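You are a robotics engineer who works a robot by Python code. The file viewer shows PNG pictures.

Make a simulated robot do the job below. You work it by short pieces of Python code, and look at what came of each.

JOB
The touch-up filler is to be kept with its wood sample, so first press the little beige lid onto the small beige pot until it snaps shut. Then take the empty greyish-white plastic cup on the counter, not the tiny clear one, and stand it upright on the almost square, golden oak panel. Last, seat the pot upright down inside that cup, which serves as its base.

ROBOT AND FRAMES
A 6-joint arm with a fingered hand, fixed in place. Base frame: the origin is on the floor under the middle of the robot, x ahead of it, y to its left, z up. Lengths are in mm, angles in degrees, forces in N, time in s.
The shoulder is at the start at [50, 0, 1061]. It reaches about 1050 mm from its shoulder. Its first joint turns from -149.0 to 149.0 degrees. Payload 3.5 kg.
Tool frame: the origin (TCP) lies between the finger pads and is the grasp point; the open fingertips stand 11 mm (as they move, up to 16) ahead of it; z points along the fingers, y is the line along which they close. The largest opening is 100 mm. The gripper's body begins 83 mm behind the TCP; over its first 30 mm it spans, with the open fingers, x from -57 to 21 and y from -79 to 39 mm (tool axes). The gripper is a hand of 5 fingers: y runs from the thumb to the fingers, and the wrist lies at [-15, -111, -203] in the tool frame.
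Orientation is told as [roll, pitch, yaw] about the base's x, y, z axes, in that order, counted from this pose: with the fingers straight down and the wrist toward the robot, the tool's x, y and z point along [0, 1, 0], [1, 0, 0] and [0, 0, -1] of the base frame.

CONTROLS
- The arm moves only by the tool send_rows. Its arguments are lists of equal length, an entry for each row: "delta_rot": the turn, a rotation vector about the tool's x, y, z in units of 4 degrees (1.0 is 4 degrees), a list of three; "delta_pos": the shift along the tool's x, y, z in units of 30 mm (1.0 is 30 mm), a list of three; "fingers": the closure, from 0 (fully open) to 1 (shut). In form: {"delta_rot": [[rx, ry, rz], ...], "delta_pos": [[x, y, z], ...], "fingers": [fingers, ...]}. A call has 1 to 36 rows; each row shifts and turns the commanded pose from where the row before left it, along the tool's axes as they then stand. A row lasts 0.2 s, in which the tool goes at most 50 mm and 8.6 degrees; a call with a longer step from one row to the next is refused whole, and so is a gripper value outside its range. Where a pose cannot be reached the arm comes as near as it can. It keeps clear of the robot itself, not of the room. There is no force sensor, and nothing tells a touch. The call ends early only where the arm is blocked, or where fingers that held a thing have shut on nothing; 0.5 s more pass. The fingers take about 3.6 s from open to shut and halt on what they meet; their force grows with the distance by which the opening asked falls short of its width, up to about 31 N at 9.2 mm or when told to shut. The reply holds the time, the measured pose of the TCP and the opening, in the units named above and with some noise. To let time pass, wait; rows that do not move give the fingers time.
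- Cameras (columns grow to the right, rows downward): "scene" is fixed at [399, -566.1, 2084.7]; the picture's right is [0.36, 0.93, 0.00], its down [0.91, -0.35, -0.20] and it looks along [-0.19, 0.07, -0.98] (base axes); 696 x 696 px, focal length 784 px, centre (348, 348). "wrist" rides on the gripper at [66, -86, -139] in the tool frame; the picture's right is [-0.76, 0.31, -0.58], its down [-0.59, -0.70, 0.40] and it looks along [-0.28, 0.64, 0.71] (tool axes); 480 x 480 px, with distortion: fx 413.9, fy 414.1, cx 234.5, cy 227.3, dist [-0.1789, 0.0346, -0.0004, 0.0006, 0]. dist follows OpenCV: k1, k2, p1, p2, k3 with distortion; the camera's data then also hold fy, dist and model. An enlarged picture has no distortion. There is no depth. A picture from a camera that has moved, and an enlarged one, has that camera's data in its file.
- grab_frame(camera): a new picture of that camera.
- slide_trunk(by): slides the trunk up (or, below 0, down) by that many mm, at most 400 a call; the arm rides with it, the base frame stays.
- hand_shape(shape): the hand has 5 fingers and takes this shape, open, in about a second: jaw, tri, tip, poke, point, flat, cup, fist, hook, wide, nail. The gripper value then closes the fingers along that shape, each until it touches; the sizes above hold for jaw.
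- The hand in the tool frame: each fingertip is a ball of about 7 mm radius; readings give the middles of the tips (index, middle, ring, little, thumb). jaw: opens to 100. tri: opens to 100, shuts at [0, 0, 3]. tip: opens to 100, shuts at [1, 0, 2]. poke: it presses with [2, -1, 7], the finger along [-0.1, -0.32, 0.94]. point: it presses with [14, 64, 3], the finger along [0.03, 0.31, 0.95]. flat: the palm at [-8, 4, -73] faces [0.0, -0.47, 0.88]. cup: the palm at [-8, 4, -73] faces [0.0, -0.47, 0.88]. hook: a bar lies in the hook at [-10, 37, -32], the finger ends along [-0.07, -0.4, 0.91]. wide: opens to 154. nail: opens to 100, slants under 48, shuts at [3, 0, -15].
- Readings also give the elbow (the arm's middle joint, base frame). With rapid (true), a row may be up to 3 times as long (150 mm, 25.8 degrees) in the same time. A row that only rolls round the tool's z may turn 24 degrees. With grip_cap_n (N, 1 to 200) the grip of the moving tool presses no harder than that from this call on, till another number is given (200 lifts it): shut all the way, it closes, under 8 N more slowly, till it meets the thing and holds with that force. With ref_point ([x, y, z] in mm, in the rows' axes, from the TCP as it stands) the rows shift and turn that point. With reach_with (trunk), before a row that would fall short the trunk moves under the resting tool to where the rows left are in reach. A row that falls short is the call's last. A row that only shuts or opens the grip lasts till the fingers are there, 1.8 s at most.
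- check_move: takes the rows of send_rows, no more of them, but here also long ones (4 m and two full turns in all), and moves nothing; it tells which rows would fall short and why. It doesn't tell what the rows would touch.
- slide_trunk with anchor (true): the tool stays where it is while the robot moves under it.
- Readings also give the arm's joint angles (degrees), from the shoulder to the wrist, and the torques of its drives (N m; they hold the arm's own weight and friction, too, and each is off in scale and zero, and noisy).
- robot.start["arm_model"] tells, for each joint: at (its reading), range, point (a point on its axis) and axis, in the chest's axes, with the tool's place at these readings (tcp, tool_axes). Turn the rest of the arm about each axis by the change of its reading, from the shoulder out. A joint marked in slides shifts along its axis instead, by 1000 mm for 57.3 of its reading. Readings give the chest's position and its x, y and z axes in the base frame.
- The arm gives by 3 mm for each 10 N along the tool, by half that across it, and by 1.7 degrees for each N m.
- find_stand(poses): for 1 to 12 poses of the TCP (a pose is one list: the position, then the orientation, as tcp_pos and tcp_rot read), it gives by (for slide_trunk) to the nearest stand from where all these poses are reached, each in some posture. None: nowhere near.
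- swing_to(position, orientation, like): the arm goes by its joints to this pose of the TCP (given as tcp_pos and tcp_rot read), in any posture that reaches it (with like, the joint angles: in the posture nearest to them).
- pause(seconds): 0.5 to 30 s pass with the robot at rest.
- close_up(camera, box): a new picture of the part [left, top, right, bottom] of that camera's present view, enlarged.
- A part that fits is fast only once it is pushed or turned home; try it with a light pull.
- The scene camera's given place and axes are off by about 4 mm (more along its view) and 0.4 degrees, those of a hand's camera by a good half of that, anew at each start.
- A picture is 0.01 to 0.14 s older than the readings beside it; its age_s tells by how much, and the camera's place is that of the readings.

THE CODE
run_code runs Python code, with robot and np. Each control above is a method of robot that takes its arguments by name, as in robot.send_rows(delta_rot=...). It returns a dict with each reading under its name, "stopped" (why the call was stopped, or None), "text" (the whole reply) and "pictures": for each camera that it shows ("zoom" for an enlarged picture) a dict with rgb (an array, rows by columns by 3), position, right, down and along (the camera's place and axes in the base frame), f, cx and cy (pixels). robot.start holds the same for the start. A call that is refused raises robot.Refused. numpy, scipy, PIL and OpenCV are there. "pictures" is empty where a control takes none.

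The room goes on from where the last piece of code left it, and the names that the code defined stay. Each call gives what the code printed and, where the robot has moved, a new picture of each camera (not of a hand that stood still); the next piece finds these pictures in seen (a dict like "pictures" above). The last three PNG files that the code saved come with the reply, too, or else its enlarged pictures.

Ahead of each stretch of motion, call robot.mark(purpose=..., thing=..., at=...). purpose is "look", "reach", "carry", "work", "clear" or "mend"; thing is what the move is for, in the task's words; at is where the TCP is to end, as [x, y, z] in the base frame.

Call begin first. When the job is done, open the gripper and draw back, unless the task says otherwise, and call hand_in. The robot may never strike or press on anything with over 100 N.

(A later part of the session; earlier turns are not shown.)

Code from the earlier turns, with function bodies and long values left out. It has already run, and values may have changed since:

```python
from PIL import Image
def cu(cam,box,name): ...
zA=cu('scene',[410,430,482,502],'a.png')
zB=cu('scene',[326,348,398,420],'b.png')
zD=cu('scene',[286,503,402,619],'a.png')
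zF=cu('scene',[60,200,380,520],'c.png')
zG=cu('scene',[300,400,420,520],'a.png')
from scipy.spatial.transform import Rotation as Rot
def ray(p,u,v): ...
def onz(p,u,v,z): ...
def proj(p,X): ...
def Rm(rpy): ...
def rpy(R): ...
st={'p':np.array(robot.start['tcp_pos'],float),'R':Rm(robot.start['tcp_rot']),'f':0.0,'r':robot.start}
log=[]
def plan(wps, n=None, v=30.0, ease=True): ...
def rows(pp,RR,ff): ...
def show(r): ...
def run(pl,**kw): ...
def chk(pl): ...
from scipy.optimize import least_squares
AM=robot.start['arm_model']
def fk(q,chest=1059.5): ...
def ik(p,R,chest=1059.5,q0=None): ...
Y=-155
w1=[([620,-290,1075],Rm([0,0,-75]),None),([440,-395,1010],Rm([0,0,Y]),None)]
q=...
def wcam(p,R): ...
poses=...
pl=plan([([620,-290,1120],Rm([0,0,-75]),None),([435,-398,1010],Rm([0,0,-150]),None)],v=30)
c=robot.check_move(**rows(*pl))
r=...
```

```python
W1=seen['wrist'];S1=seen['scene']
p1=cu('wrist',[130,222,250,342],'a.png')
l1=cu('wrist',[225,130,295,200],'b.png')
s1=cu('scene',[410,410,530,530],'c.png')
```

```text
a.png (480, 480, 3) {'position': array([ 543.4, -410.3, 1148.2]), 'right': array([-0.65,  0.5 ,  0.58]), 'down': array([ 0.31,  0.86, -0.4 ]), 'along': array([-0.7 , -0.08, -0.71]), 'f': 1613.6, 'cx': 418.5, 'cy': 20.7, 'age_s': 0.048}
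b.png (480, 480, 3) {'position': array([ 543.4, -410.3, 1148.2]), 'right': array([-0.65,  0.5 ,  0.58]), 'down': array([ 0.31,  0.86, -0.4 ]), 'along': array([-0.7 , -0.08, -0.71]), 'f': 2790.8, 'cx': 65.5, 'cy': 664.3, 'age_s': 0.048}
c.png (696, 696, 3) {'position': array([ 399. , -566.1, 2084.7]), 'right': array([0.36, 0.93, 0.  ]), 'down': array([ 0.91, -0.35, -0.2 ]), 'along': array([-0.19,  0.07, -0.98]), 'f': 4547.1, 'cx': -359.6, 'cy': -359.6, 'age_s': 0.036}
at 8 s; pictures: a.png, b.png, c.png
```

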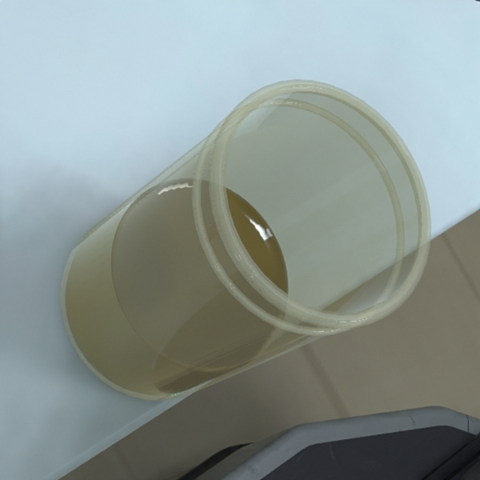

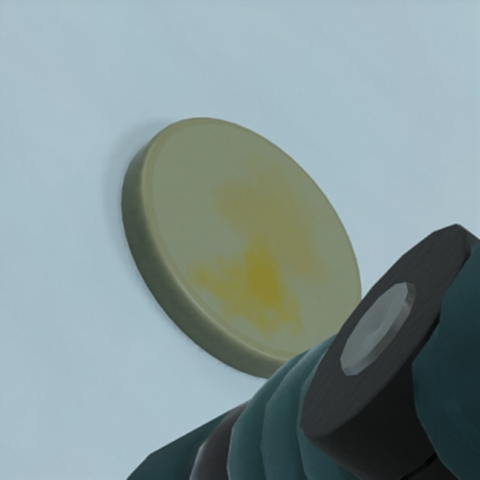

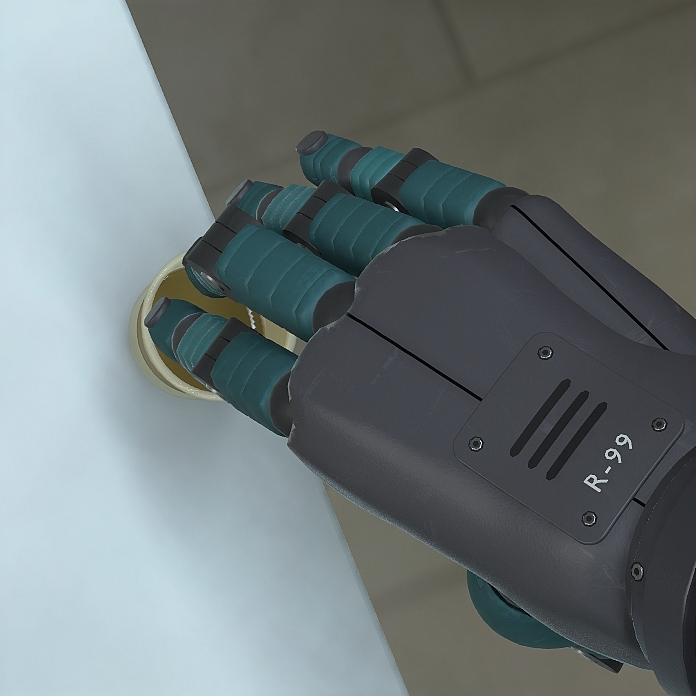

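```python
from PIL import ImageDraw
TH=np.linspace(0,2*np.pi,361)
def circ(x,y,z,r): return np.c_[x+r*np.cos(TH),y+r*np.sin(TH),np.full(len(TH),z)]
def fitc(p,pts,z):
    X=np.array([onz(p,u,v,z) for u,v in pts])[:,:2]
    s=least_squares(lambda c:np.linalg.norm(X-c[:2],axis=1)-c[2],[*X.mean(0),20]);return np.r_[s.x,np.abs(s.fun).max()]
def overlay(p,curves,name,sc=2,pts=None):
    im=Image.fromarray(p['rgb']);im=im.resize((im.width*sc,im.height*sc),Image.BICUBIC);d=ImageDraw.Draw(im)
    cols=['red','blue','magenta','lime','orange','cyan','yellow','white']
    for i,c in enumerate(curves):
        for u,v in proj(p,c)[::3]*sc: d.ellipse([u-1,v-1,u+1,v+1],fill=cols[i%8])
    if pts is not None:
        for u,v in proj(p,pts)*sc: d.ellipse([u-4,v-4,u+4,v+4],outline='red')
    im.save(name)
def tri(obs):
    A=np.zeros((3,3));b=np.zeros(3)
    for p,u,v in obs:
        d=ray(p,u,v);M=np.eye(3)-np.outer(d,d);A+=M;b+=M@p['position']
    X=np.linalg.solve(A,b)
    return X,[round(float(np.linalg.norm(np.cross(X-p['position'],ray(p,u,v)))),1) for p,u,v in obs]
potT_w=[(300,80),(431,228),(330,333),(209,175),(250,96),(380,115),(400,299),(245,279)]
potT_s=[(366,213),(496,344),(366,475),(236,344)]
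potB_w=[(61,290),(150,400),(85,360),(72,252),(115,388)]
lid_w=[(200,117),(361,290),(141,190),(290,158),(340,222),(180,283),(240,345)]
lid_s=[(357.5,214),(229.5,341.5),(485,341.5),(357.5,467)]
for z in (950,955,960,965): print('potT',z,fitc(p1,potT_w,z),fitc(zA,potT_s,z))
for z in (900,903,906,909): print('potB',z,fitc(p1,potB_w,z))
for z in (905,908,911,914): print('lid',z,fitc(l1,lid_w,z),fitc(zB,lid_s,z))
print('sponge corners',tri([(W1,114,197),(zG,541,494)]),tri([(W1,71,122),(zG,302,598)]))
print('rag',tri([(W1,244,44),(zF,417,351)]))
```

```text
potT 950 [ 387.27 -412.83   20.22    0.86] [ 388.89 -409.04   19.27    0.01]
potT 955 [ 391.21 -412.77   19.71    0.83] [ 388.94 -409.73   19.18    0.01]
potT 960 [ 395.15 -412.7    19.2     0.81] [ 388.98 -410.42   19.1     0.01]
potT 965 [ 399.09 -412.64   18.69    0.79] [ 389.03 -411.12   19.01    0.01]
potB 900 [ 391.84 -412.88   17.18    0.16]
potB 903 [ 393.67 -412.85   16.97    0.16]
potB 906 [ 395.51 -412.82   16.76    0.15]
potB 909 [ 397.34 -412.78   16.56    0.15]
lid 905 [ 230.99 -479.56   19.79    0.54] [ 227.46 -476.34   20.15    0.02]
lid 908 [ 234.84 -478.7    19.54    0.54] [ 227.9  -476.57   20.1     0.02]
lid 911 [ 238.7  -477.85   19.3     0.53] [ 228.33 -476.8    20.05    0.02]
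lid 914 [ 242.55 -476.99   19.06    0.52] [ 228.77 -477.02   20.      0.02]
sponge corners (array([ 388.05, -491.79,  900.35]), [3.2, 3.2]) (array([ 391.07, -557.93,  901.34]), [3.0, 3.0])
rag (array([ 136.51, -625.98,  903.85]), [3.0, 3.0])
at 8 s; pictures: none, as the robot has not moved
```

```python
r=robot.hand_shape(shape='tri');show(r)
pl=plan([([290,-458,995],Rm([0,0,-157]),0.3),([228,-480,948],Rm([0,0,-158]),0.44)],v=26)
c=robot.check_move(**rows(*pl));print(c['text'])
if 'fall short:' not in c['text']: r=run(pl)
```

```text
t 8.4 stopped None tcp [435.4, -397.3, 1011.7] [-0.1, 0.1, -150.0] w 100.0 | cmd [ 435. -398. 1010.] [   0.    0. -150.] 0.0
 tips [[8.4, 56.0, -0.1], [-8.8, 57.0, 4.4], [-25.1, -17.4, -38.1], [-35.9, -12.1, -39.5], [-0.2, -57.8, 2.7]]
 q [34.7, 95.3, 0.0, 5.7, -35.3, -109.2, 107.5] tau [-0.49, 16.6, -0.56, 2.27, -0.87, -0.18, -0.07] chest [-0.9, 0.2, 1159.5]
every row is in reach
fingertips at the last pose, as now bent (base frame): [[181.0, -509.0, 948.0], [172.0, -493.0, 944.0], [235.0, -450.0, 986.0], [226.0, -442.0, 988.0], [282.0, -458.0, 945.0]]
t 11.3 stopped None tcp [229.4, -479.1, 947.5] [0.0, 0.2, -158.1] w 54.9 | cmd [ 228. -480.  948.] [   0.    0. -158.] 0.44
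 tips [[7.4, 33.9, 4.1], [-8.2, 33.3, 2.9], [-24.6, -16.9, -42.4], [-33.0, -15.6, -49.0], [-0.7, -33.2, 2.8]]
 q [56.8, 88.9, 0.0, 1.5, -36.2, -95.9, 99.8] tau [-1.3, 14.99, -0.49, -0.33, -1.0, -0.18, 0.0] chest [-0.1, -1.1, 1160.5]
at 11 s; pictures: scene, wrist
```

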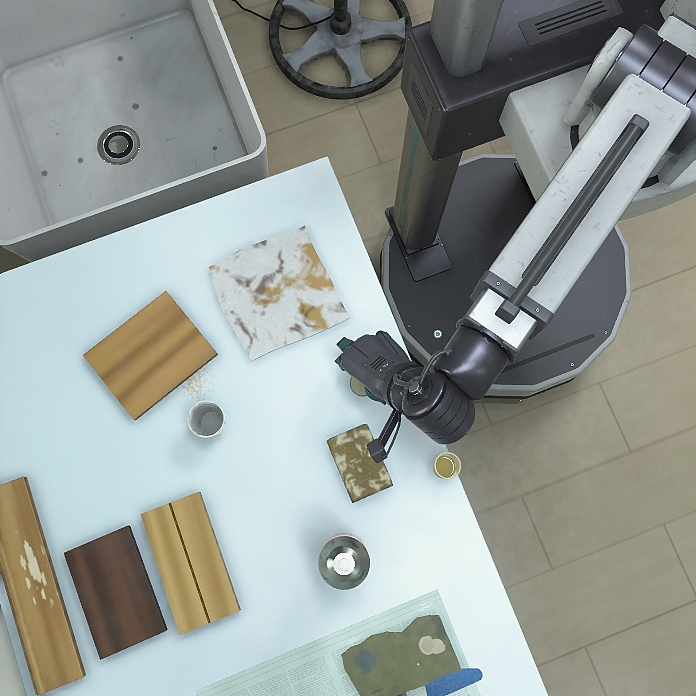

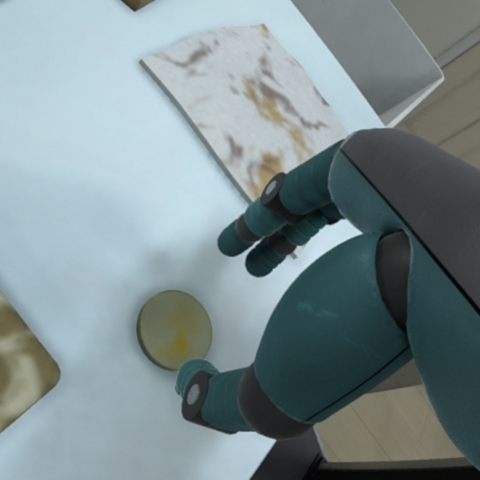

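```python
W2=seen['wrist'];S2=seen['scene']
l2=cu('wrist',[115,270,235,390],'a.png')
f2=cu('wrist',[110,200,330,420],'b.png')
s2=cu('scene',[310,320,426,436],'c.png')
def tipsw(r): return np.array(r['tcp_pos'])+np.array(r['fingertips'])@Rm(r['tcp_rot']).T
def ball(p,X,r=7):
    d=X-p['position'];d/=np.linalg.norm(d);a=np.cross(d,[0,1,0.1]);a/=np.linalg.norm(a);b=np.cross(d,a)
    return X+r*(np.outer(np.cos(TH),a)+np.outer(np.sin(TH),b))
T=tipsw(st['r'])[[0,1,4]]
overlay(f2,[ball(f2,t) for t in T],'b.png')
overlay(s2,[ball(s2,t) for t in T],'c.png',sc=1)
for i in range(3):
    r=robot.grab_frame(camera='wrist');print({k:v for k,v in r.items() if k not in('pictures',)},r['pictures']['wrist']['position'])
```

```text
a.png (480, 480, 3) {'position': array([ 332.8, -507.9, 1086.3]), 'right': array([-0.57,  0.59,  0.58]), 'down': array([ 0.43,  0.81, -0.4 ]), 'along': array([-0.7 ,  0.02, -0.72]), 'f': 1557.4, 'cx': 474.5, 'cy': -161.0, 'age_s': 0.022}
b.png (480, 480, 3) {'position': array([ 332.8, -507.9, 1086.3]), 'right': array([-0.57,  0.59,  0.58]), 'down': array([ 0.43,  0.81, -0.4 ]), 'along': array([-0.7 ,  0.02, -0.72]), 'f': 853.4, 'cx': 272.7, 'cy': 57.5, 'age_s': 0.022}
c.png (696, 696, 3) {'position': array([ 399. , -566.1, 2084.7]), 'right': array([0.36, 0.93, 0.  ]), 'down': array([ 0.91, -0.35, -0.2 ]), 'along': array([-0.19,  0.07, -0.98]), 'f': 4703.9, 'cx': 228.0, 'cy': 168.0, 'age_s': 0.044}
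{'stopped': None, 'text': 'taken', 'taken': ''} [ 332.8 -507.9 1086.3]
{'stopped': None, 'text': 'taken', 'taken': ''} [ 332.8 -507.9 1086.3]
{'stopped': None, 'text': 'taken', 'taken': ''} [ 332.8 -507.9 1086.3]
at 11 s; pictures: a.png, b.png, c.png
```

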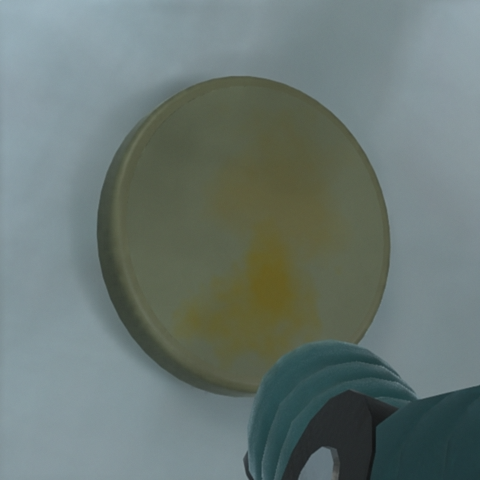

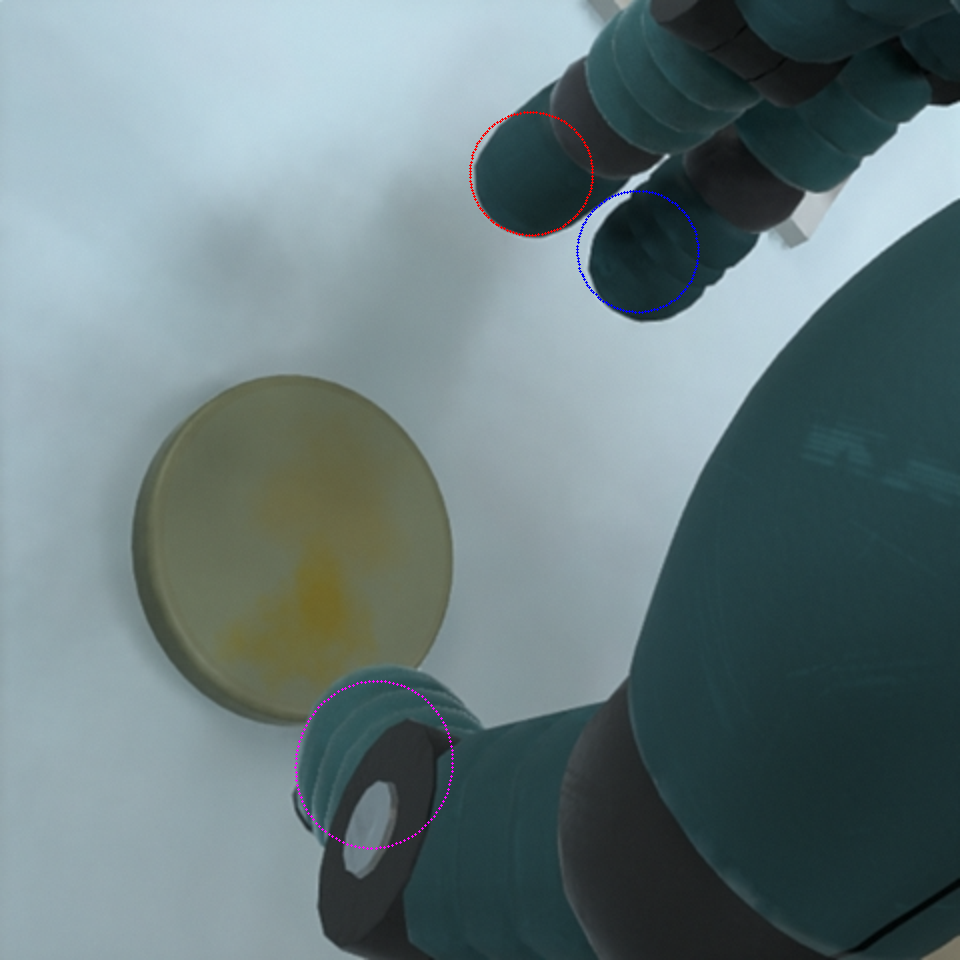

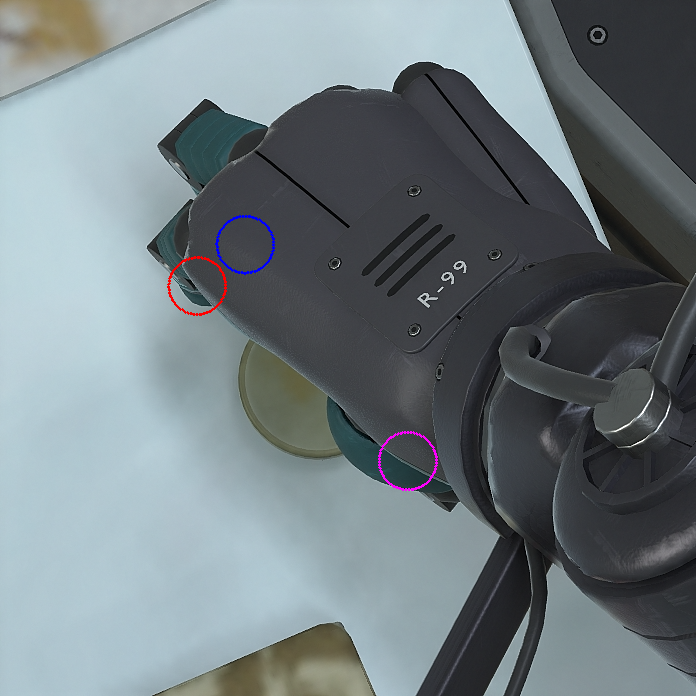

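```python
from scipy.ndimage import map_coordinates, gaussian_filter
from scipy.spatial import ConvexHull
def hull(p,circs):
    P=np.vstack([proj(p,c[:-1:2]) for c in circs]);return ConvexHull(P)
def sd(h,pts): return (pts@h.equations[:,:2].T+h.equations[:,2]).max(1)
def edges(p,circs,w=10,n=120,keep=None,thr=2.0):
    h=hull(p,circs);V=h.points[h.vertices];V=np.vstack([V,V[:1]]);s=np.r_[0,np.cumsum(np.linalg.norm(np.diff(V,axis=0),axis=1))]
    q=np.linspace(0,s[-1],n,endpoint=False);P=np.c_[np.interp(q,s,V[:,0]),np.interp(q,s,V[:,1])]
    Tn=np.roll(P,-1,0)-np.roll(P,1,0);N=np.c_[Tn[:,1],-Tn[:,0]];N/=np.linalg.norm(N,axis=1)[:,None]
    im=gaussian_filter(p['rgb'].astype(float),(0.8,0.8,0));o=np.arange(-w,w+.01,.25);out=[]
    for a,b in zip(P,N):
        L=a+o[:,None]*b
        v=np.stack([map_coordinates(im[...,k],[L[:,1]-.5,L[:,0]-.5],order=1,mode='nearest') for k in range(3)],1)
        g=np.linalg.norm(np.gradient(gaussian_filter(v,(2,0)),.25,axis=0),axis=1);i=g.argmax()
        if g[i]>thr and 1<i<len(o)-2 and (keep is None or keep(*L[i])): out.append(L[i])
    return np.array(out)
def lidm(c,e=1.0):
    x,y,z,r,h=c[:5]
    return [circ(x,y,z,r-.3),circ(x,y,z+.3,r)]+[circ(x,y,z+h-e+e*np.sin(a),r-e+e*np.cos(a)) for a in np.radians([0,30,60,90])]
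def fitm(model,c0,obs,fix=None):
    c0=np.array(c0,float);fr=[i for i in range(len(c0)) if not fix or i not in fix]
    def f(x):
        c=c0.copy();c[fr]=x;cs=model(c)
        return np.concatenate([sd(hull(p,cs),E)*np.linalg.norm(cs[0].mean(0)-p['position'])/p['f'] for p,E in obs])
    s=least_squares(f,c0[fr],loss='soft_l1',f_scale=0.1,diff_step=None,x_scale=1.0);c=c0.copy();c[fr]=s.x
    return c,float(np.median(np.abs(s.fun)))
print(fitc(l2,[(235,75),(391,245),(350,132),(372,322),(150,116)],907))
c0=[226,-480,902,20,5.5]
E2=edges(l2,lidm(c0),w=22,keep=lambda u,v:not(u>240 and v>330))
c2,e=fitm(lidm,c0,[(l2,E2)],fix=[2]);E2=edges(l2,lidm(c2),w=5,keep=lambda u,v:not(u>240 and v>330))
c1=[232,-479,902,20,5.5]
E1=edges(l1,lidm(c1),w=16,keep=lambda u,v:not(u>255 and v>285));c1,e=fitm(lidm,c1,[(l1,E1)],fix=[2]);E1=edges(l1,lidm(c1),w=5,keep=lambda u,v:not(u>255 and v>285))
cs=[227.7,-476.5,902,20,5.5];Es=edges(zB,lidm(cs),w=5)
for z in (896,899,902):
    for nm,p,E,c in(('l1',l1,E1,c1),('l2',l2,E2,c2)):
        c=np.array(c,float);c[2]=z;print(nm,fitm(lidm,c,[(p,E)],fix=[2]))
    cs[2]=z;print('scene',fitm(lidm,cs,[(zB,Es)],fix=[2,4]))
cj,e=fitm(lidm,c2,[(l1,E1),(l2,E2)]);print('joint',cj,e)
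overlay(l2,lidm(c2)[::2],'a.png')
print('rag',tri([(W1,244.5,44),(W2,139,61)]))
```

```text
[ 230.51 -478.9    20.15    0.1 ]
l1 (array([ 225.57, -480.61,  896.  ,   20.57,    5.1 ]), 0.03323599401715803)
l2 (array([ 224.23, -477.16,  896.  ,   21.16,    1.  ]), 0.0697914321841841)
scene (array([ 226.64, -475.94,  896.  ,   20.17,    5.5 ]), 0.023252804529629974)
l1 (array([ 229.35, -479.77,  899.  ,   20.33,    5.05]), 0.032858432276353516)
l2 (array([ 225.94, -477.64,  899.  ,   20.82,    1.  ]), 0.06908370819354814)
scene (array([ 227.08, -476.16,  899.  ,   20.12,    5.5 ]), 0.02309249933147952)
l1 (array([ 233.13, -478.94,  902.  ,   20.08,    5.  ]), 0.03265502239339914)
l2 (array([ 227.65, -478.13,  902.  ,   20.49,    1.  ]), 0.06830613363442567)
scene (array([ 227.52, -476.39,  902.  ,   20.07,    5.5 ]), 0.023177783300410086)
joint [ 227.13 -478.8   897.27   19.85    5.97] 0.4589196045227978
rag (array([ 133.62, -630.14,  901.57]), [0.2, 0.2])
at 11 s; pictures: a.png
```

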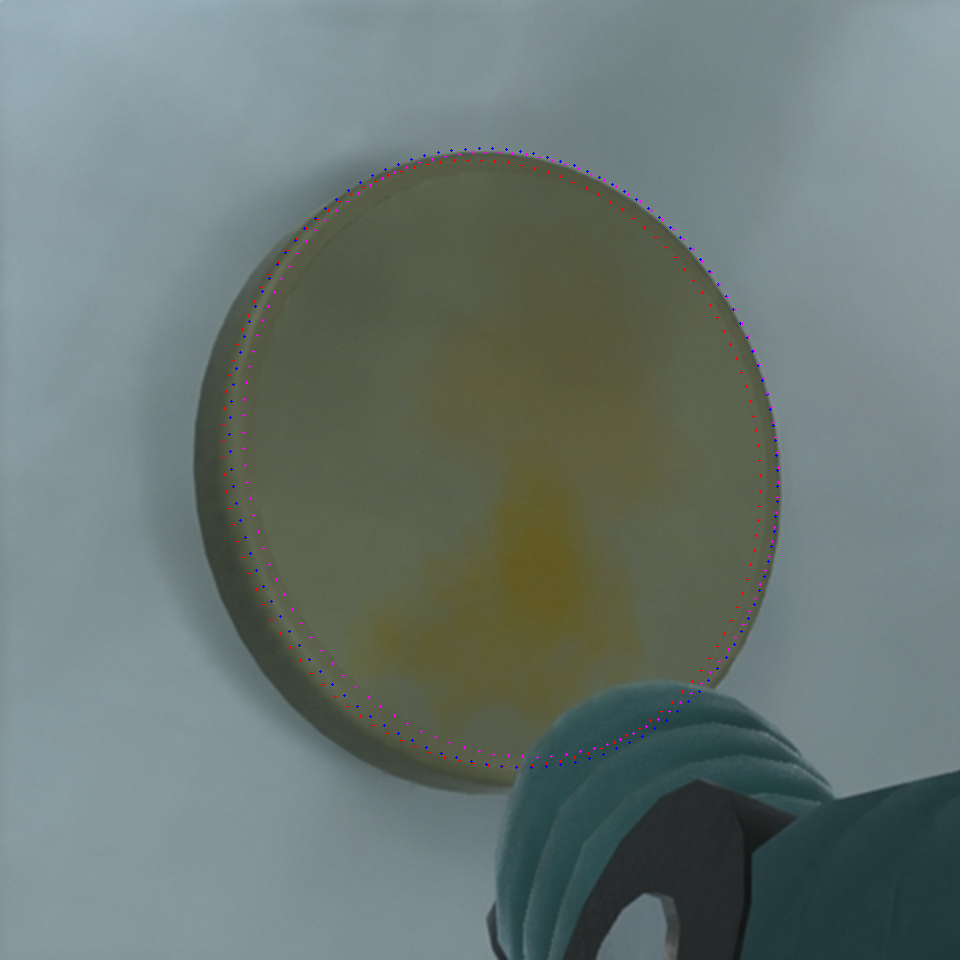

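```python
c0=[230.3,-478.9,902,20.2,5.1]
k2=lambda u,v:not(u>240 and v>330)
E2=edges(l2,lidm(c0),w=8,keep=k2);c2,e=fitm(lidm,c0,[(l2,E2)],fix=[2]);E2=edges(l2,lidm(c2),w=4,keep=k2)
for z in (896,899,902):
    c=c2.copy();c[2]=z;print(fitm(lidm,c,[(l2,E2)],fix=[2]))
cj,e=fitm(lidm,c2,[(l1,E1),(l2,E2)]);print('joint',cj,e)
def adj(p,d,extra=None):
    # d: shift (mm) and turn (deg) in the camera's own axes
    A=np.array([p['right'],p['down'],p['along']]).T;q=dict(p)
    q['position']=np.array(p['position'])+A@d[:3];B=A@Rot.from_rotvec(np.radians(d[3:6])).as_matrix()
    q['right'],q['down'],q['along']=B.T
    return q if extra is None else adj(q,extra)
T2=T.copy()
def BA(x):
    dw,ds,e1,e2=x[:6],x[6:12],x[12:18],x[18:24];c=x[24:29];rag=x[29:32];sp=x[32:36]
    res=[dw[:3]/1.5,dw[3:]/.2,ds[:3]/[2.5,2.5,5],ds[3:]/.3,e1[:3]/.4,e1[3:]/.08,e2[:3]/.4,e2[3:]/.08]
    cs=lidm(c)
    for p,E in((adj(l1,dw,e1),E1),(adj(l2,dw,e2),E2),(adj(zB,ds),Es)):
        res.append(sd(hull(p,cs),E)*np.linalg.norm(c[:3]-p['position'])/p['f']/0.05/np.sqrt(len(E)))
    res.append((proj(adj(f2,dw),T2[:2])-np.array([[535,177],[647,261]])/2).ravel()/3)
    res.append((proj(adj(W1,dw,e1),rag)[0]-[244.5,44])/1);res.append((proj(adj(W2,dw,e2),rag)[0]-[139,61])/1);res.append((proj(adj(zF,ds),rag)[0]-[417,351])/1.5)
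    P=np.array([[sp[0],sp[1],c[2]+1],[sp[2],sp[3],c[2]+1]])
    res.append((proj(adj(W1,dw,e1),P)-[[114,197],[71,122]]).ravel()/1.5);res.append((proj(adj(zG,ds),P)-[[541,494],[302,598]]).ravel()/3)
    return np.concatenate(res)
x0=np.r_[np.zeros(24),cj,133.6,-630,901.5,388,-492,391,-558]
s=least_squares(BA,x0);x=s.x;sg=np.sqrt(np.diag(np.linalg.inv(s.jac.T@s.jac)))
print(s.cost,'\nw',x[:6],'\ns',x[6:12],'\n',x[12:18],x[18:24],'\nlid',x[24:29],sg[24:29],x[29:])
DW,DS=x[:6].copy(),x[6:12].copy();LID=x[24:29].copy()
overlay(l2,lidm(c2)[::2],'a.png')
```

```text
(array([ 226.89, -477.8 ,  896.  ,   20.89,    5.21]), 0.002461596285203126)
(array([ 228.57, -478.28,  899.  ,   20.56,    5.14]), 0.0023827697954188196)
(array([ 230.24, -478.75,  902.  ,   20.23,    5.08]), 0.0022548991679813314)
joint [ 228.53 -478.36  898.97   20.63    4.94] 0.13565732489078647
5.437451992208425 
w [-1.15 -0.3   0.5   0.09  0.17  0.07] 
s [-0.39  0.5  -4.12 -0.15 -0.08  0.1 ] 
 [ 0.29 -0.06  0.02  0.02  0.08 -0.01] [-0.28  0.11 -0.   -0.02 -0.04  0.02] 
lid [ 230.36 -479.79  901.41   20.16    5.23] [1.28 0.67 1.43 0.1  0.23] [ 138.26 -627.47  905.99  389.79 -493.42  392.29 -559.84]
at 11 s; pictures: a.png
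```

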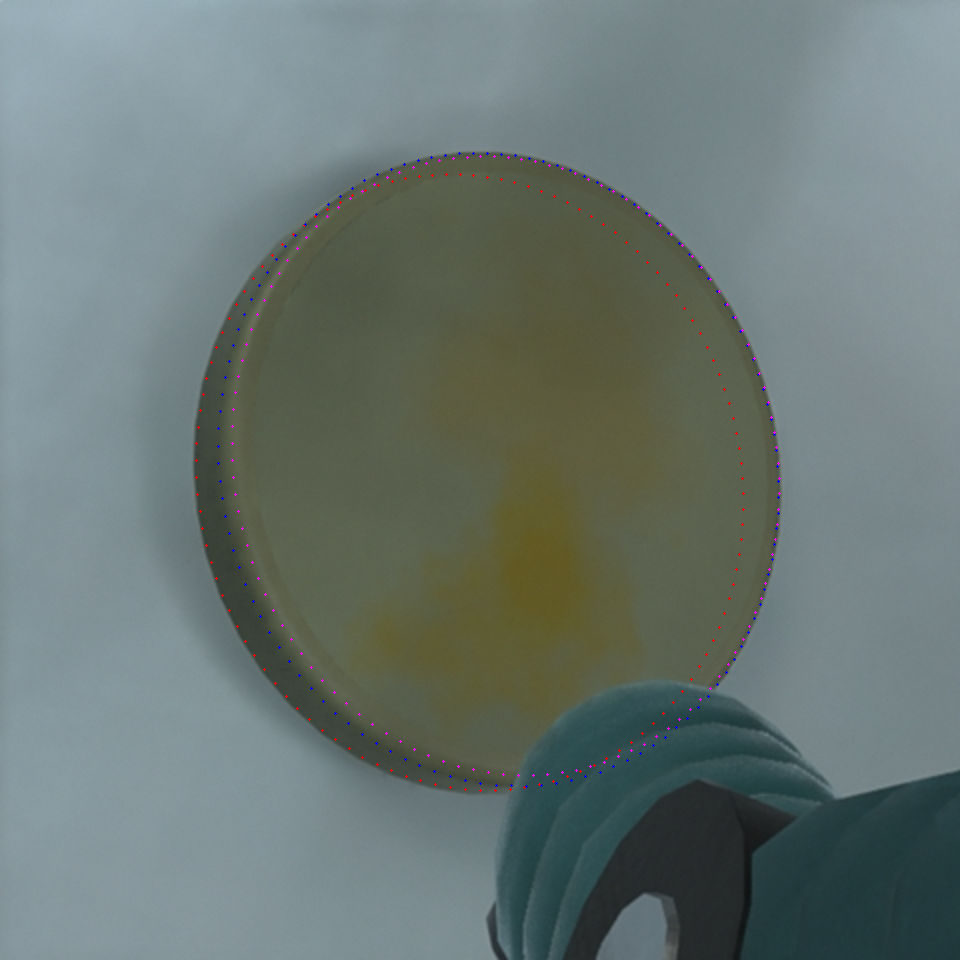

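```python
robot.mark(purpose='reach',thing='little beige lid',at=[230.5,-480,911])
r=run(plan([([229.5,-480.7,912],None,0.5)],n=7),grip_cap_n=6)
l3=cu('wrist',[140,220,310,390],'a.png')
```

```text
t 13.1 stopped None tcp [230.1, -479.5, 911.6] [0.1, 0.1, -158.1] w 50.1 | cmd [ 229.5 -480.7  912. ] [   0.    0. -158.] 0.5
 tips [[10.0, 31.9, 3.9], [-9.6, 32.0, 3.6], [-23.2, -16.7, -40.9], [-33.1, -14.8, -48.7], [-0.7, -33.2, 2.8]]
 q [56.8, 85.0, 0.0, 1.7, -36.1, -92.7, 102.1] tau [-0.29, 13.61, -0.59, -2.06, -0.75, 0.1, -0.06] chest [-0.2, -0.9, 1160.5]
a.png (480, 480, 3) {'position': array([ 333.5, -508.7, 1050.9]), 'right': array([-0.57,  0.59,  0.58]), 'down': array([ 0.43,  0.81, -0.4 ]), 'along': array([-0.7 ,  0.02, -0.71]), 'f': 1124.7, 'cx': 267.3, 'cy': 20.1, 'age_s': 0.043}
at 13 s; pictures: scene, wrist, a.png
```

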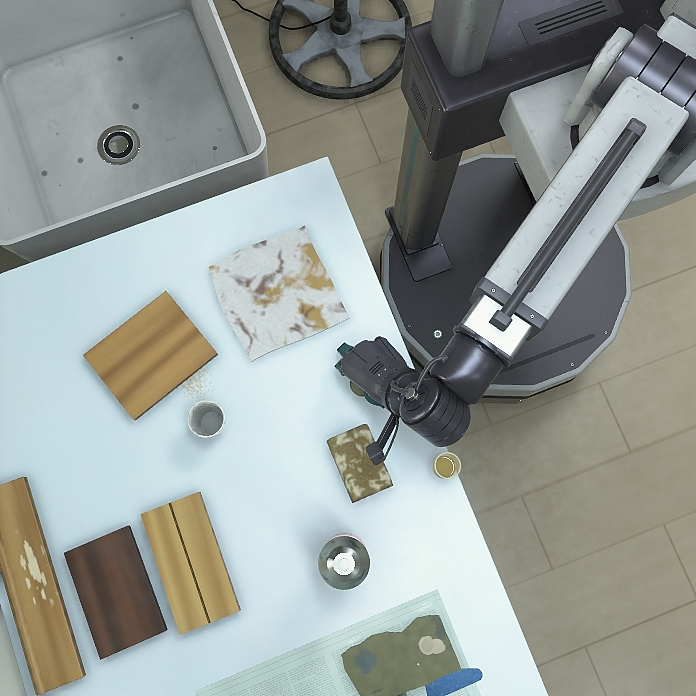

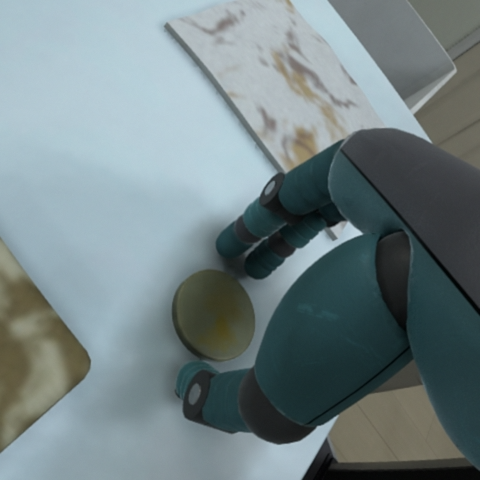

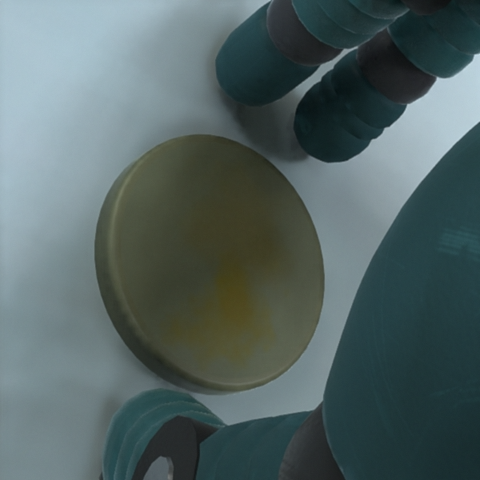

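```python
W3=seen['wrist'];T3=tipsw(st['r'])[[0,1,4]]
E3=edges(adj(l3,DW),lidm(LID),w=6);c3,e=fitm(lidm,LID,[(l3,E3)],fix=[2]);E3=edges(l3,lidm(c3),w=3)
for z in (898,900,902):
    c=c3.copy();c[2]=z;print(fitm(lidm,c,[(l3,E3)],fix=[2]),fitm(lidm,c,[(l2,E2)],fix=[2]))
print(fitm(lidm,c3,[(l3,E3),(l2,E2)]))
def BA2(x):
    r=BA(x[:36]);e3=x[36:42];dw=x[:6];c=x[24:29];p=adj(l3,dw,e3)
    return np.r_[r,e3[:3]/.4,e3[3:]/.08,sd(hull(p,lidm(c)),E3)*np.linalg.norm(c[:3]-p['position'])/p['f']/0.05/np.sqrt(len(E3)),(proj(adj(W3,dw,e3),x[29:32])[0]-[165,23])/1]
s=least_squares(BA2,np.r_[x[:36],np.zeros(6)]);x=s.x;sg=np.sqrt(np.diag(np.linalg.inv(s.jac.T@s.jac)))
print(s.cost,'\nw',x[:6],'\ns',x[6:12],'\n',x[12:18],x[18:24],x[36:],'\nlid',x[24:29],sg[24:29])
DW,DS=x[:6].copy(),x[6:12].copy();LID=x[24:29].copy()
g=cu('wrist',[150,200,370,420],'b.png')
overlay(adj(g,DW),[ball(g,t) for t in T3],'b.png')
```

```text
(array([ 227.91, -477.89,  898.  ,   20.69,    5.2 ]), 0.0017918198179424478) (array([ 228.01, -478.12,  898.  ,   20.67,    5.17]), 0.0024320748148728695)
(array([ 229.29, -478.29,  900.  ,   20.42,    5.14]), 0.0016980963022110843) (array([ 229.12, -478.44,  900.  ,   20.45,    5.12]), 0.002326351291424067)
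(array([ 230.67, -478.7 ,  902.  ,   20.15,    5.09]), 0.0016879156651824464) (array([ 230.24, -478.75,  902.  ,   20.23,    5.08]), 0.002254897057207313)
(array([ 228.72, -478.2 ,  899.29,   20.57,    5.02]), 0.04574777774184499)
6.2586732341668325 
w [-1.19 -0.38  0.47  0.06  0.19  0.07] 
s [-0.38  0.51 -3.85 -0.15 -0.08  0.09] 
 [ 0.29 -0.04  0.02  0.02  0.08 -0.01] [-0.23  0.19 -0.   -0.02 -0.03  0.02] [-0.05 -0.1  -0.    0.    0.    0.  ] 
lid [ 230.39 -479.66  901.4    20.15    5.23] [1.2  0.59 1.33 0.09 0.2 ]
b.png (480, 480, 3) {'position': array([ 333.5, -508.7, 1050.9]), 'right': array([-0.57,  0.59,  0.58]), 'down': array([ 0.43,  0.81, -0.4 ]), 'along': array([-0.7 ,  0.02, -0.71]), 'f': 851.8, 'cx': 183.0, 'cy': 57.4, 'age_s': 0.043}
at 13 s; pictures: b.png
```

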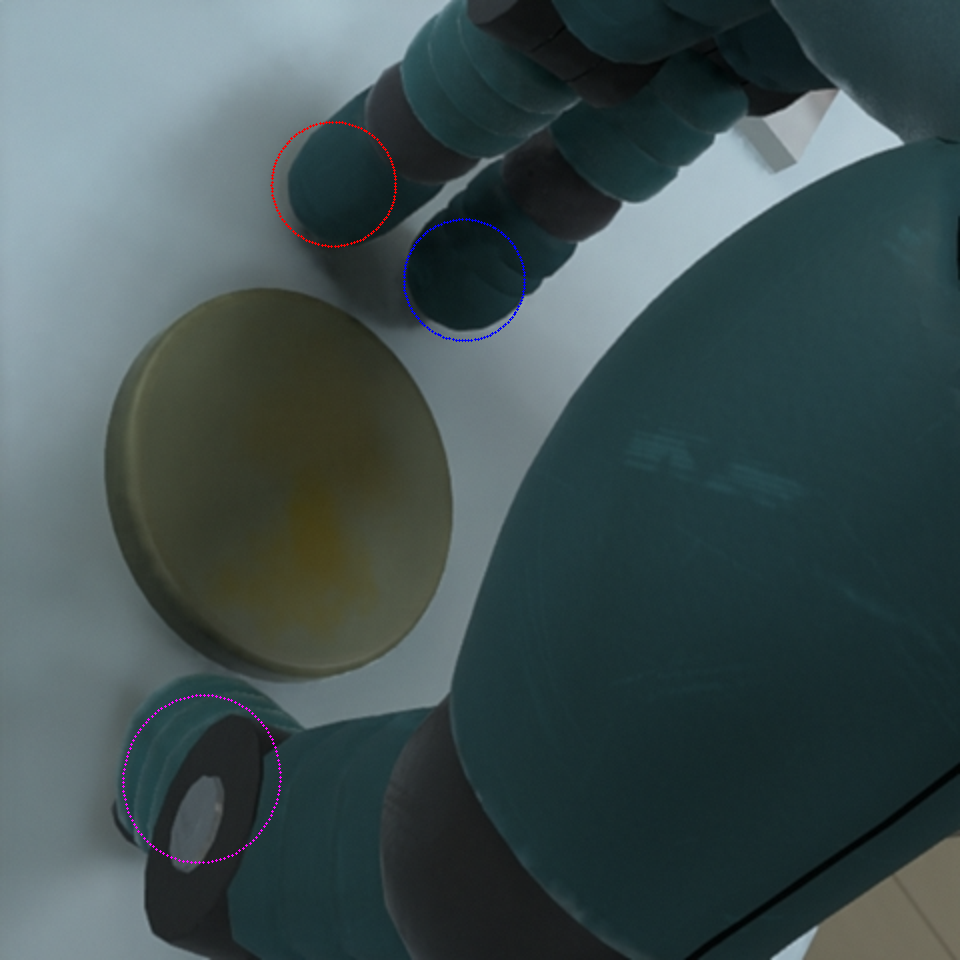

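```python
p=np.array([229.5,-480.7,910.8]);R=st['R']
r=run((np.array([p,p,p]),np.array([R]*3),np.array([0.55,1.0,1.0])),grip_cap_n=7)
g=cu('wrist',[140,220,310,390],'a.png')
```

```text
t 14.1 stopped None tcp [229.6, -480.5, 912.0] [0.2, 0.1, -158.0] w 40.1 | cmd [ 229.5 -480.7  910.8] [   0.    0. -158.] 1.0
 tips [[9.5, 26.0, 3.1], [-9.1, 27.6, 3.1], [-22.8, -18.9, -46.9], [-31.1, -18.0, -57.8], [0.8, -22.7, 2.3]]
 q [56.7, 84.9, 0.0, 1.7, -36.2, -92.7, 102.2] tau [-1.45, 12.98, -0.57, -1.95, -0.1, -0.03, -0.09] chest [-0.4, -0.9, 1160.5]
a.png (480, 480, 3) {'position': array([ 332.8, -509.4, 1050. ]), 'right': array([-0.57,  0.59,  0.58]), 'down': array([ 0.43,  0.81, -0.4 ]), 'along': array([-0.7 ,  0.02, -0.71]), 'f': 1124.7, 'cx': 267.3, 'cy': 20.1, 'age_s': 0.045}
at 14 s; pictures: scene, wrist, a.png
```

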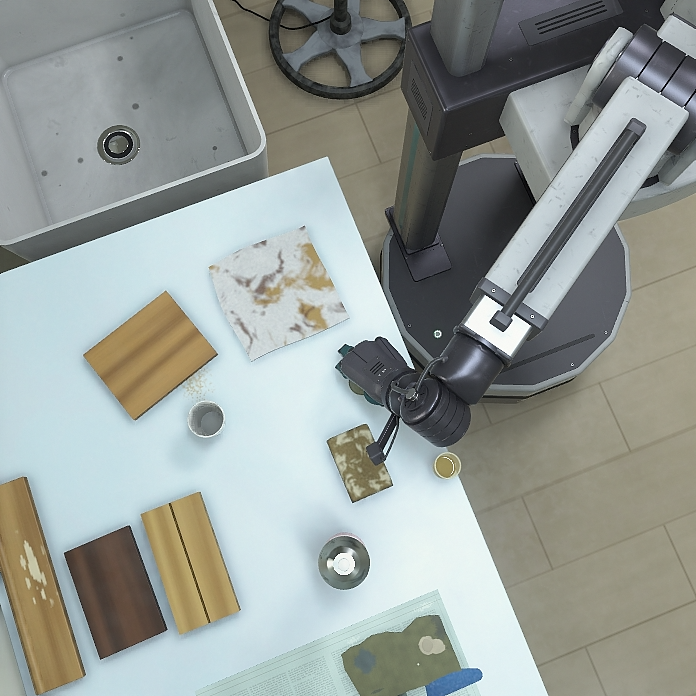

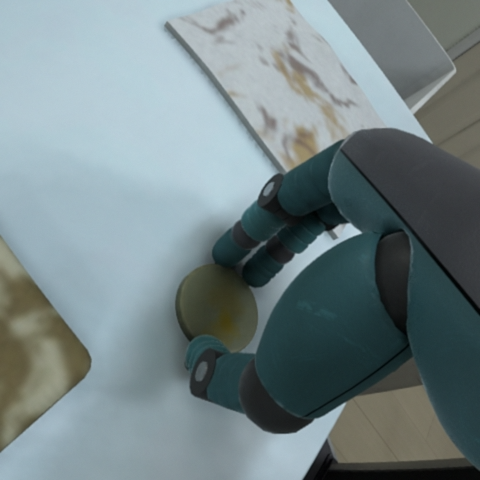

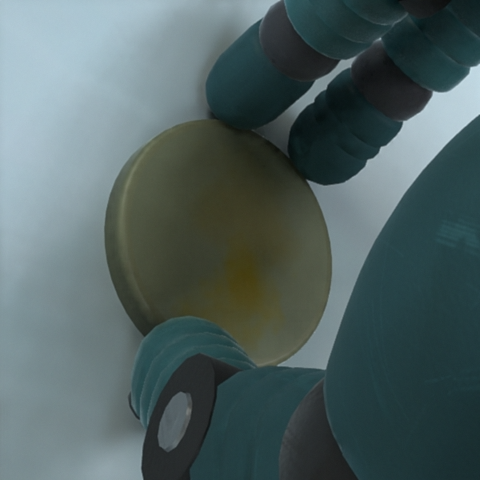

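```python
robot.mark(purpose='carry',thing='little beige lid',at=[392,-412,965])
r=run(plan([([229.5,-480.7,950],None,None)],n=6))
g4=cu('wrist',[140,220,310,390],'a.png')
```

```text
t 15.2 stopped stopped in row 5: the held thing left the tool; the commanded pose is now the measured one tcp [231.0, -480.1, 937.2] [0.1, 0.3, -158.1] w 20.1 | cmd [ 229.5 -480.7  950. ] [   0.    0. -158.] 1.0
 tips [[8.2, 17.3, 4.2], [-9.1, 17.8, 4.3], [-24.0, -17.9, -41.4], [-33.8, -16.6, -48.8], [-1.1, -18.1, 3.1]]
 q [56.7, 87.9, 0.0, 1.6, -36.2, -95.1, 100.4] tau [-1.02, 14.48, -0.46, -0.71, -0.91, -0.06, -0.04] chest [-0.1, -1.0, 1160.4]
t: 15.2
tcp_pos: [231.0, -480.1, 937.2]
tcp_rot: [0.1, 0.3, -158.1]
grip_width: 20.1
shape: tri
fingertips: [[8.2, 17.3, 4.2], [-9.1, 17.8, 4.3], [-24.0, -17.9, -41.4], [-33.8, -16.6, -48.8], [-1.1, -18.1, 3.1]]
joint angles: [56.7, 87.9, 0.0, 1.6, -36.2, -95.1, 100.4]
joint torques: [-1.02, 14.48, -0.46, -0.71, -0.91, -0.06, -0.04]
elbow: [272.8, -340.5, 1145.7]
joints allow a turn about the tool's z of: [40.0, -10.0]
trunk travel left (down, up): [-655.0, 55.0]
chest position: [-0.1, -1.0, 1160.4]
chest axes: [[1.0, 0.0, 0.0013], [0.0, 1.0, 0.0003], [-0.0013, -0.0003, 1.0]]
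stopped in row 5: the held thing left the tool; the commanded pose is now the measured one
a.png (480, 480, 3) {'position': array([ 333.4, -509.7, 1076.6]), 'right': array([-0.57,  0.59,  0.57]), 'down': array([ 0.43,  0.81, -0.4 ]), 'along': array([-0.7 ,  0.02, -0.72]), 'f': 1124.7, 'cx': 267.3, 'cy': 20.1, 'age_s': 0.034}
at 15 s; pictures: scene, wrist, a.png
```

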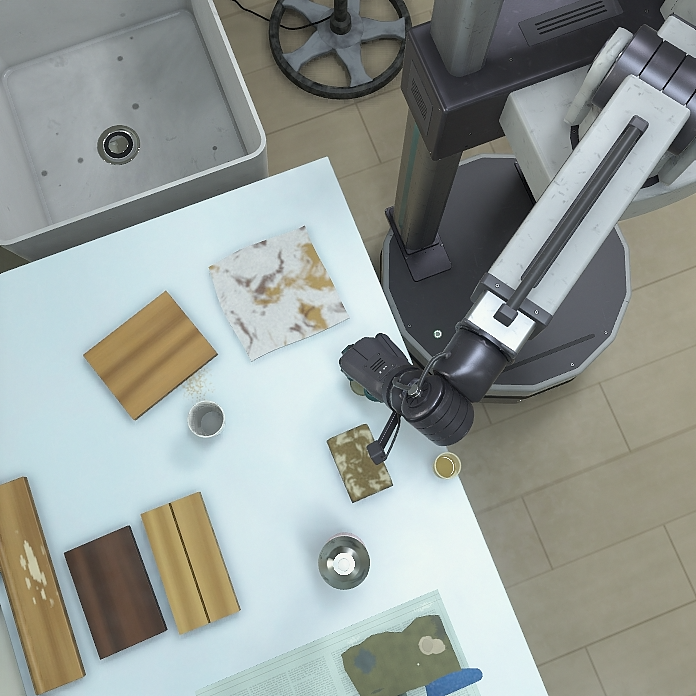

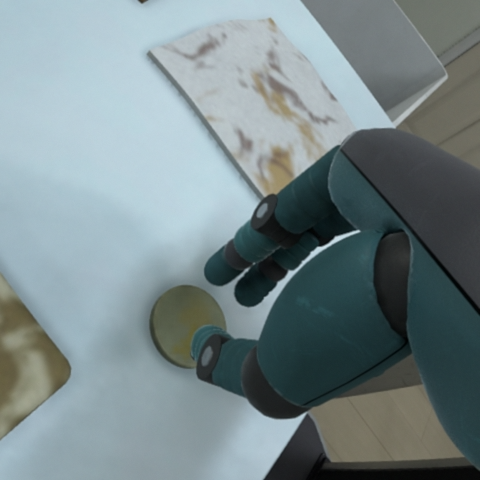

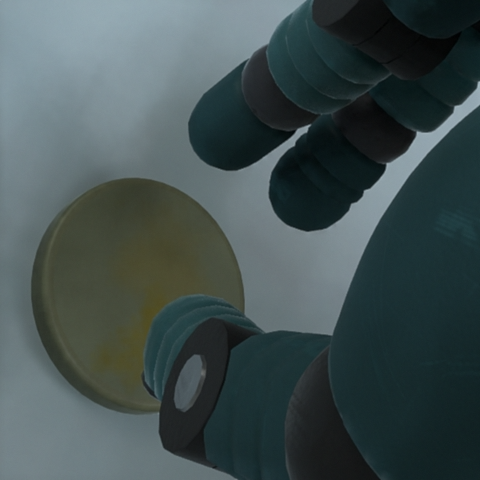

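```python
st['p']=np.array(r['tcp_pos'],float);st['R']=Rm(r['tcp_rot'])
def fitlid(p,c0,keep=None,ws=(10,4)):
    c=np.array([*c0[:3],20.42,5.14])
    for w in ws:
        E=edges(p,lidm(c),w=w,keep=keep);c,e=fitm(lidm,c,[(p,E)],fix=[3,4])
    return c,e,len(E)
c,e,n=fitlid(l3,[229.3,-478.3,900]);print(c,e,n,'cam height',l3['position'][2]-c[2])
a=onz(g,225,240,905);cg,e,n=fitlid(g,[a[0],a[1],900],keep=lambda u,v:(u<200 and v<330) or (u>290 and v>190));print(cg,e,n,'cam height',g['position'][2]-cg[2])
a=onz(g4,145,292,905);c4,e,n=fitlid(g4,[a[0],a[1],900],keep=lambda u,v:not(u>150 and v>295));print(c4,e,n,'cam height',g4['position'][2]-c4[2])
overlay(g,lidm(cg)[::2],'a.png',sc=1);overlay(g4,lidm(c4)[::2],'b.png',sc=1)
for rr in log[-4:]:
    print(rr['tcp_pos'],rr['tcp_rot'],np.array(rr['tcp_pos'])+Rm(rr['tcp_rot'])@[66,-86,-139],fk(rr['joint angles'],rr['chest position'][2])[0])
```

```text
[ 229.29 -478.29  900.01   20.42    5.14] 0.008279844133769396 120 cam height 150.89445476750302
[ 225.67 -480.23  900.24   20.42    5.14] 0.006426119475758511 71 cam height 149.76437147828938
[ 227.73 -478.92  899.29   20.42    5.14] 0.006415427121876473 91 cam height 177.31177199941362
[229.4, -479.1, 947.5] [0.0, 0.2, -158.1] [ 333.36 -508.44 1086.8 ] [ 230.46 -478.76  947.57]
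[230.1, -479.5, 911.6] [0.1, 0.1, -158.1] [ 334.2  -508.53 1050.86] [ 231.24 -480.44  913.  ]
[229.6, -480.5, 912.0] [0.2, 0.1, -158.0] [ 333.65 -509.12 1051.38] [ 231.56 -480.04  912.34]
[231.0, -480.1, 937.2] [0.1, 0.3, -158.1] [ 334.64 -509.31 1076.76] [ 231.93 -479.79  938.69]
at 15 s; pictures: a.png, b.png
```

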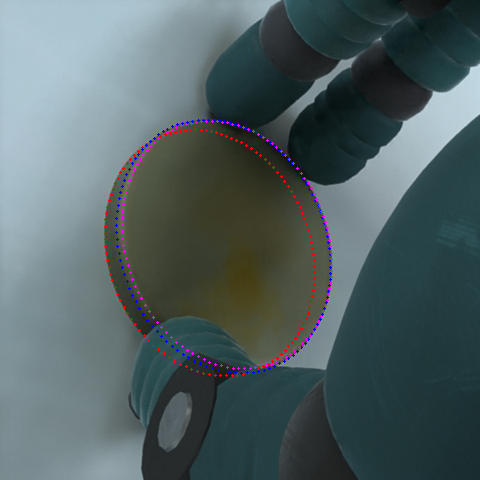

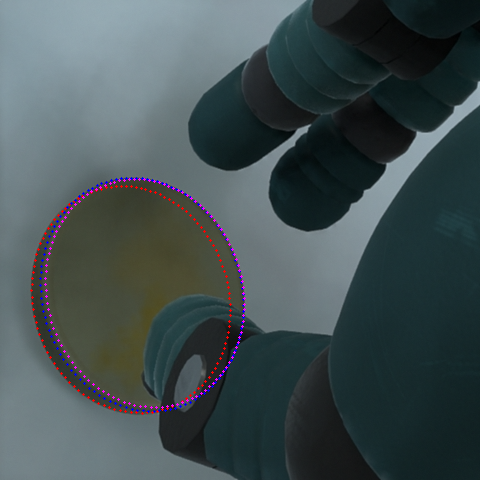

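```python
robot.mark(purpose='mend',thing='little beige lid',at=[230,-479.5,908])
RL=st['R']@Rot.from_euler('x',-0.7,degrees=True).as_matrix();print(rpy(RL))
pl=plan([([230.3,-479.5,906.7],RL,None)],n=9)
pl[0][:,2]=[936.5,935,932.5,929,925,920,915,910,906.7];pl[2][:]=0.49
r=run(pl)
g5=cu('wrist',[140,220,310,390],'a.png')
c5,e,n=fitlid(g5,[228,-478.9,900]);print(c5,e,n,'cam rel',c5[:3]-g5['position'])
```

```text
[   0.1   -0.4 -158.1]
t 18.5 stopped None tcp [228.4, -479.3, 911.3] [0.3, -0.1, -158.1] w 50.6 | cmd [ 230.3 -479.5  906.7] [   0.1   -0.4 -158.1] 0.49
 tips [[8.5, 33.0, 3.5], [-8.5, 31.8, 4.0], [-24.0, -16.0, -41.0], [-33.8, -16.6, -48.8], [1.6, -33.5, 3.1]]
 q [56.6, 84.8, 0.0, 1.7, -36.4, -92.5, 102.4] tau [0.44, 7.71, -0.44, -2.73, 0.28, -0.29, -0.23] chest [-2.2, 0.3, 1160.2]
a.png (480, 480, 3) {'position': array([ 333.1, -506.9, 1050.3]), 'right': array([-0.57,  0.59,  0.57]), 'down': array([ 0.43,  0.81, -0.4 ]), 'along': array([-0.7 ,  0.02, -0.71]), 'f': 1124.7, 'cx': 267.3, 'cy': 20.1, 'age_s': 0.038}
[ 227.73 -477.56  900.     20.42    5.14] 0.0026339004754908388 120 cam rel [-105.37   29.34 -150.3 ]
at 19 s; pictures: scene, wrist, a.png
```

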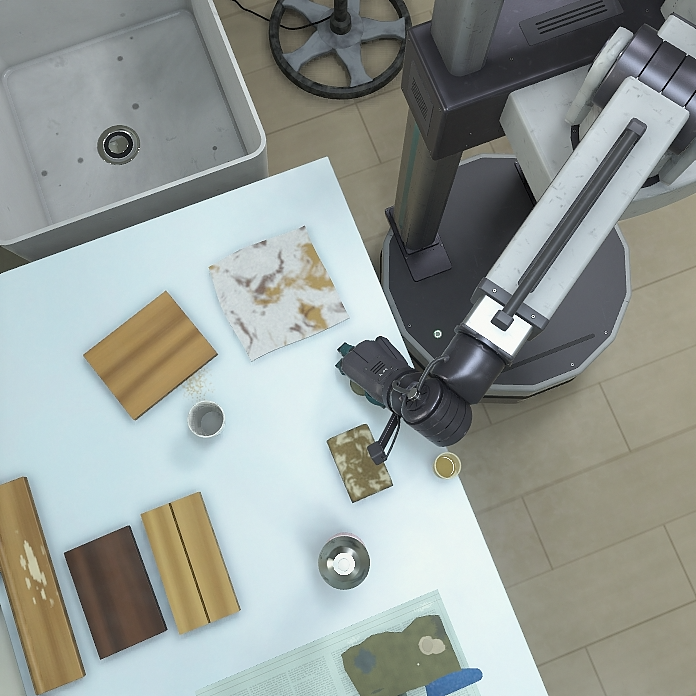

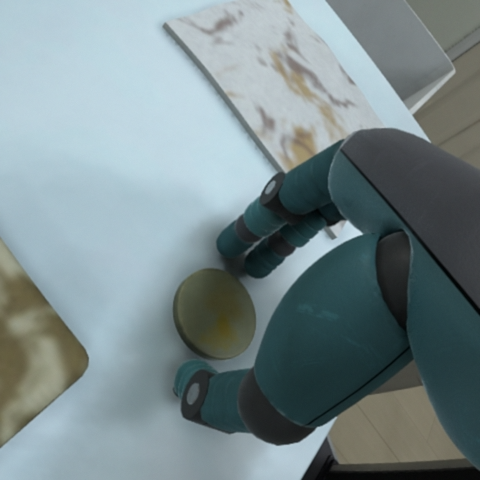

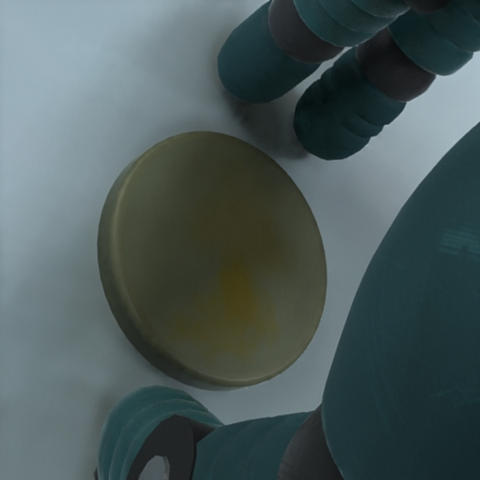

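```python
p=np.array([230.0,-479.5,908.2]);R=st['R']@Rot.from_euler('x',-0.4,degrees=True).as_matrix()
r=run((np.array([p,p,p]),np.array([R]*3),np.array([0.55,1.0,1.0])),grip_cap_n=5)
g6=cu('wrist',[140,220,310,390],'a.png')
t=np.array(r['fingertips'])[[0,1,4]]
print(least_squares(lambda c:np.linalg.norm(t[:,:2]-c[:2],axis=1)-c[2],[0,0,26]).x, tipsw(r)[[0,1,4]])
kg=lambda u,v:(u<200 and v<330) or (u>290 and v>190)
c6,e,n=fitlid(g6,[227,-478.5,900],keep=kg,ws=(14,4));print(c6,e,n,'cam rel',c6[:3]-g6['position'])
```

```text
t 20.3 stopped stopped in row 3: the held thing left the tool; the commanded pose is now the measured one tcp [230.7, -480.9, 912.0] [0.5, -0.2, -158.1] w 34.6 | cmd [ 230.  -479.5  908.2] [   0.1   -0.8 -158.1] 1.0
 tips [[8.8, 23.6, 3.6], [-8.7, 23.7, 3.8], [-22.4, -18.4, -51.6], [-32.4, -17.7, -61.0], [0.1, -22.6, 2.1]]
 q [56.6, 84.9, 0.0, 1.7, -36.5, -92.5, 102.5] tau [-1.15, 12.64, -0.58, -2.03, -0.71, -0.15, -0.03] chest [-1.9, -0.7, 1159.6]
t: 20.3
tcp_pos: [230.7, -480.9, 912.0]
tcp_rot: [0.5, -0.2, -158.1]
grip_width: 34.6
shape: tri
fingertips: [[8.8, 23.6, 3.6], [-8.7, 23.7, 3.8], [-22.4, -18.4, -51.6], [-32.4, -17.7, -61.0], [0.1, -22.6, 2.1]]
joint angles: [56.6, 84.9, 0.0, 1.7, -36.5, -92.5, 102.5]
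joint torques: [-1.15, 12.64, -0.58, -2.03, -0.71, -0.15, -0.03]
elbow: [274.6, -336.3, 1124.5]
joints allow a turn about the tool's z of: [40.0, -10.0]
trunk travel left (down, up): [-655.0, 55.0]
chest position: [-1.9, -0.7, 1159.6]
chest axes: [[1.0, -0.0001, 0.0014], [0.0001, 1.0, 0.0002], [-0.0014, -0.0002, 1.0]]
stopped in row 3: the held thing left the tool; the commanded pose is now the measured one
a.png (480, 480, 3) {'position': array([ 333.7, -508.6, 1051.1]), 'right': array([-0.57,  0.59,  0.57]), 'down': array([ 0.43,  0.81, -0.41]), 'along': array([-0.7 ,  0.02, -0.71]), 'f': 1124.7, 'cx': 267.3, 'cy': 20.1, 'age_s': 0.025}
[-0.08  1.35 23.95] [[ 212.09 -497.9   908.56]
 [ 205.47 -481.7   908.21]
 [ 251.71 -472.58  909.82]]
[ 227.99 -478.62  900.31   20.42    5.14] 0.009014093090319798 70 cam rel [-105.71   29.98 -150.79]
at 20 s; pictures: scene, wrist, a.png
```

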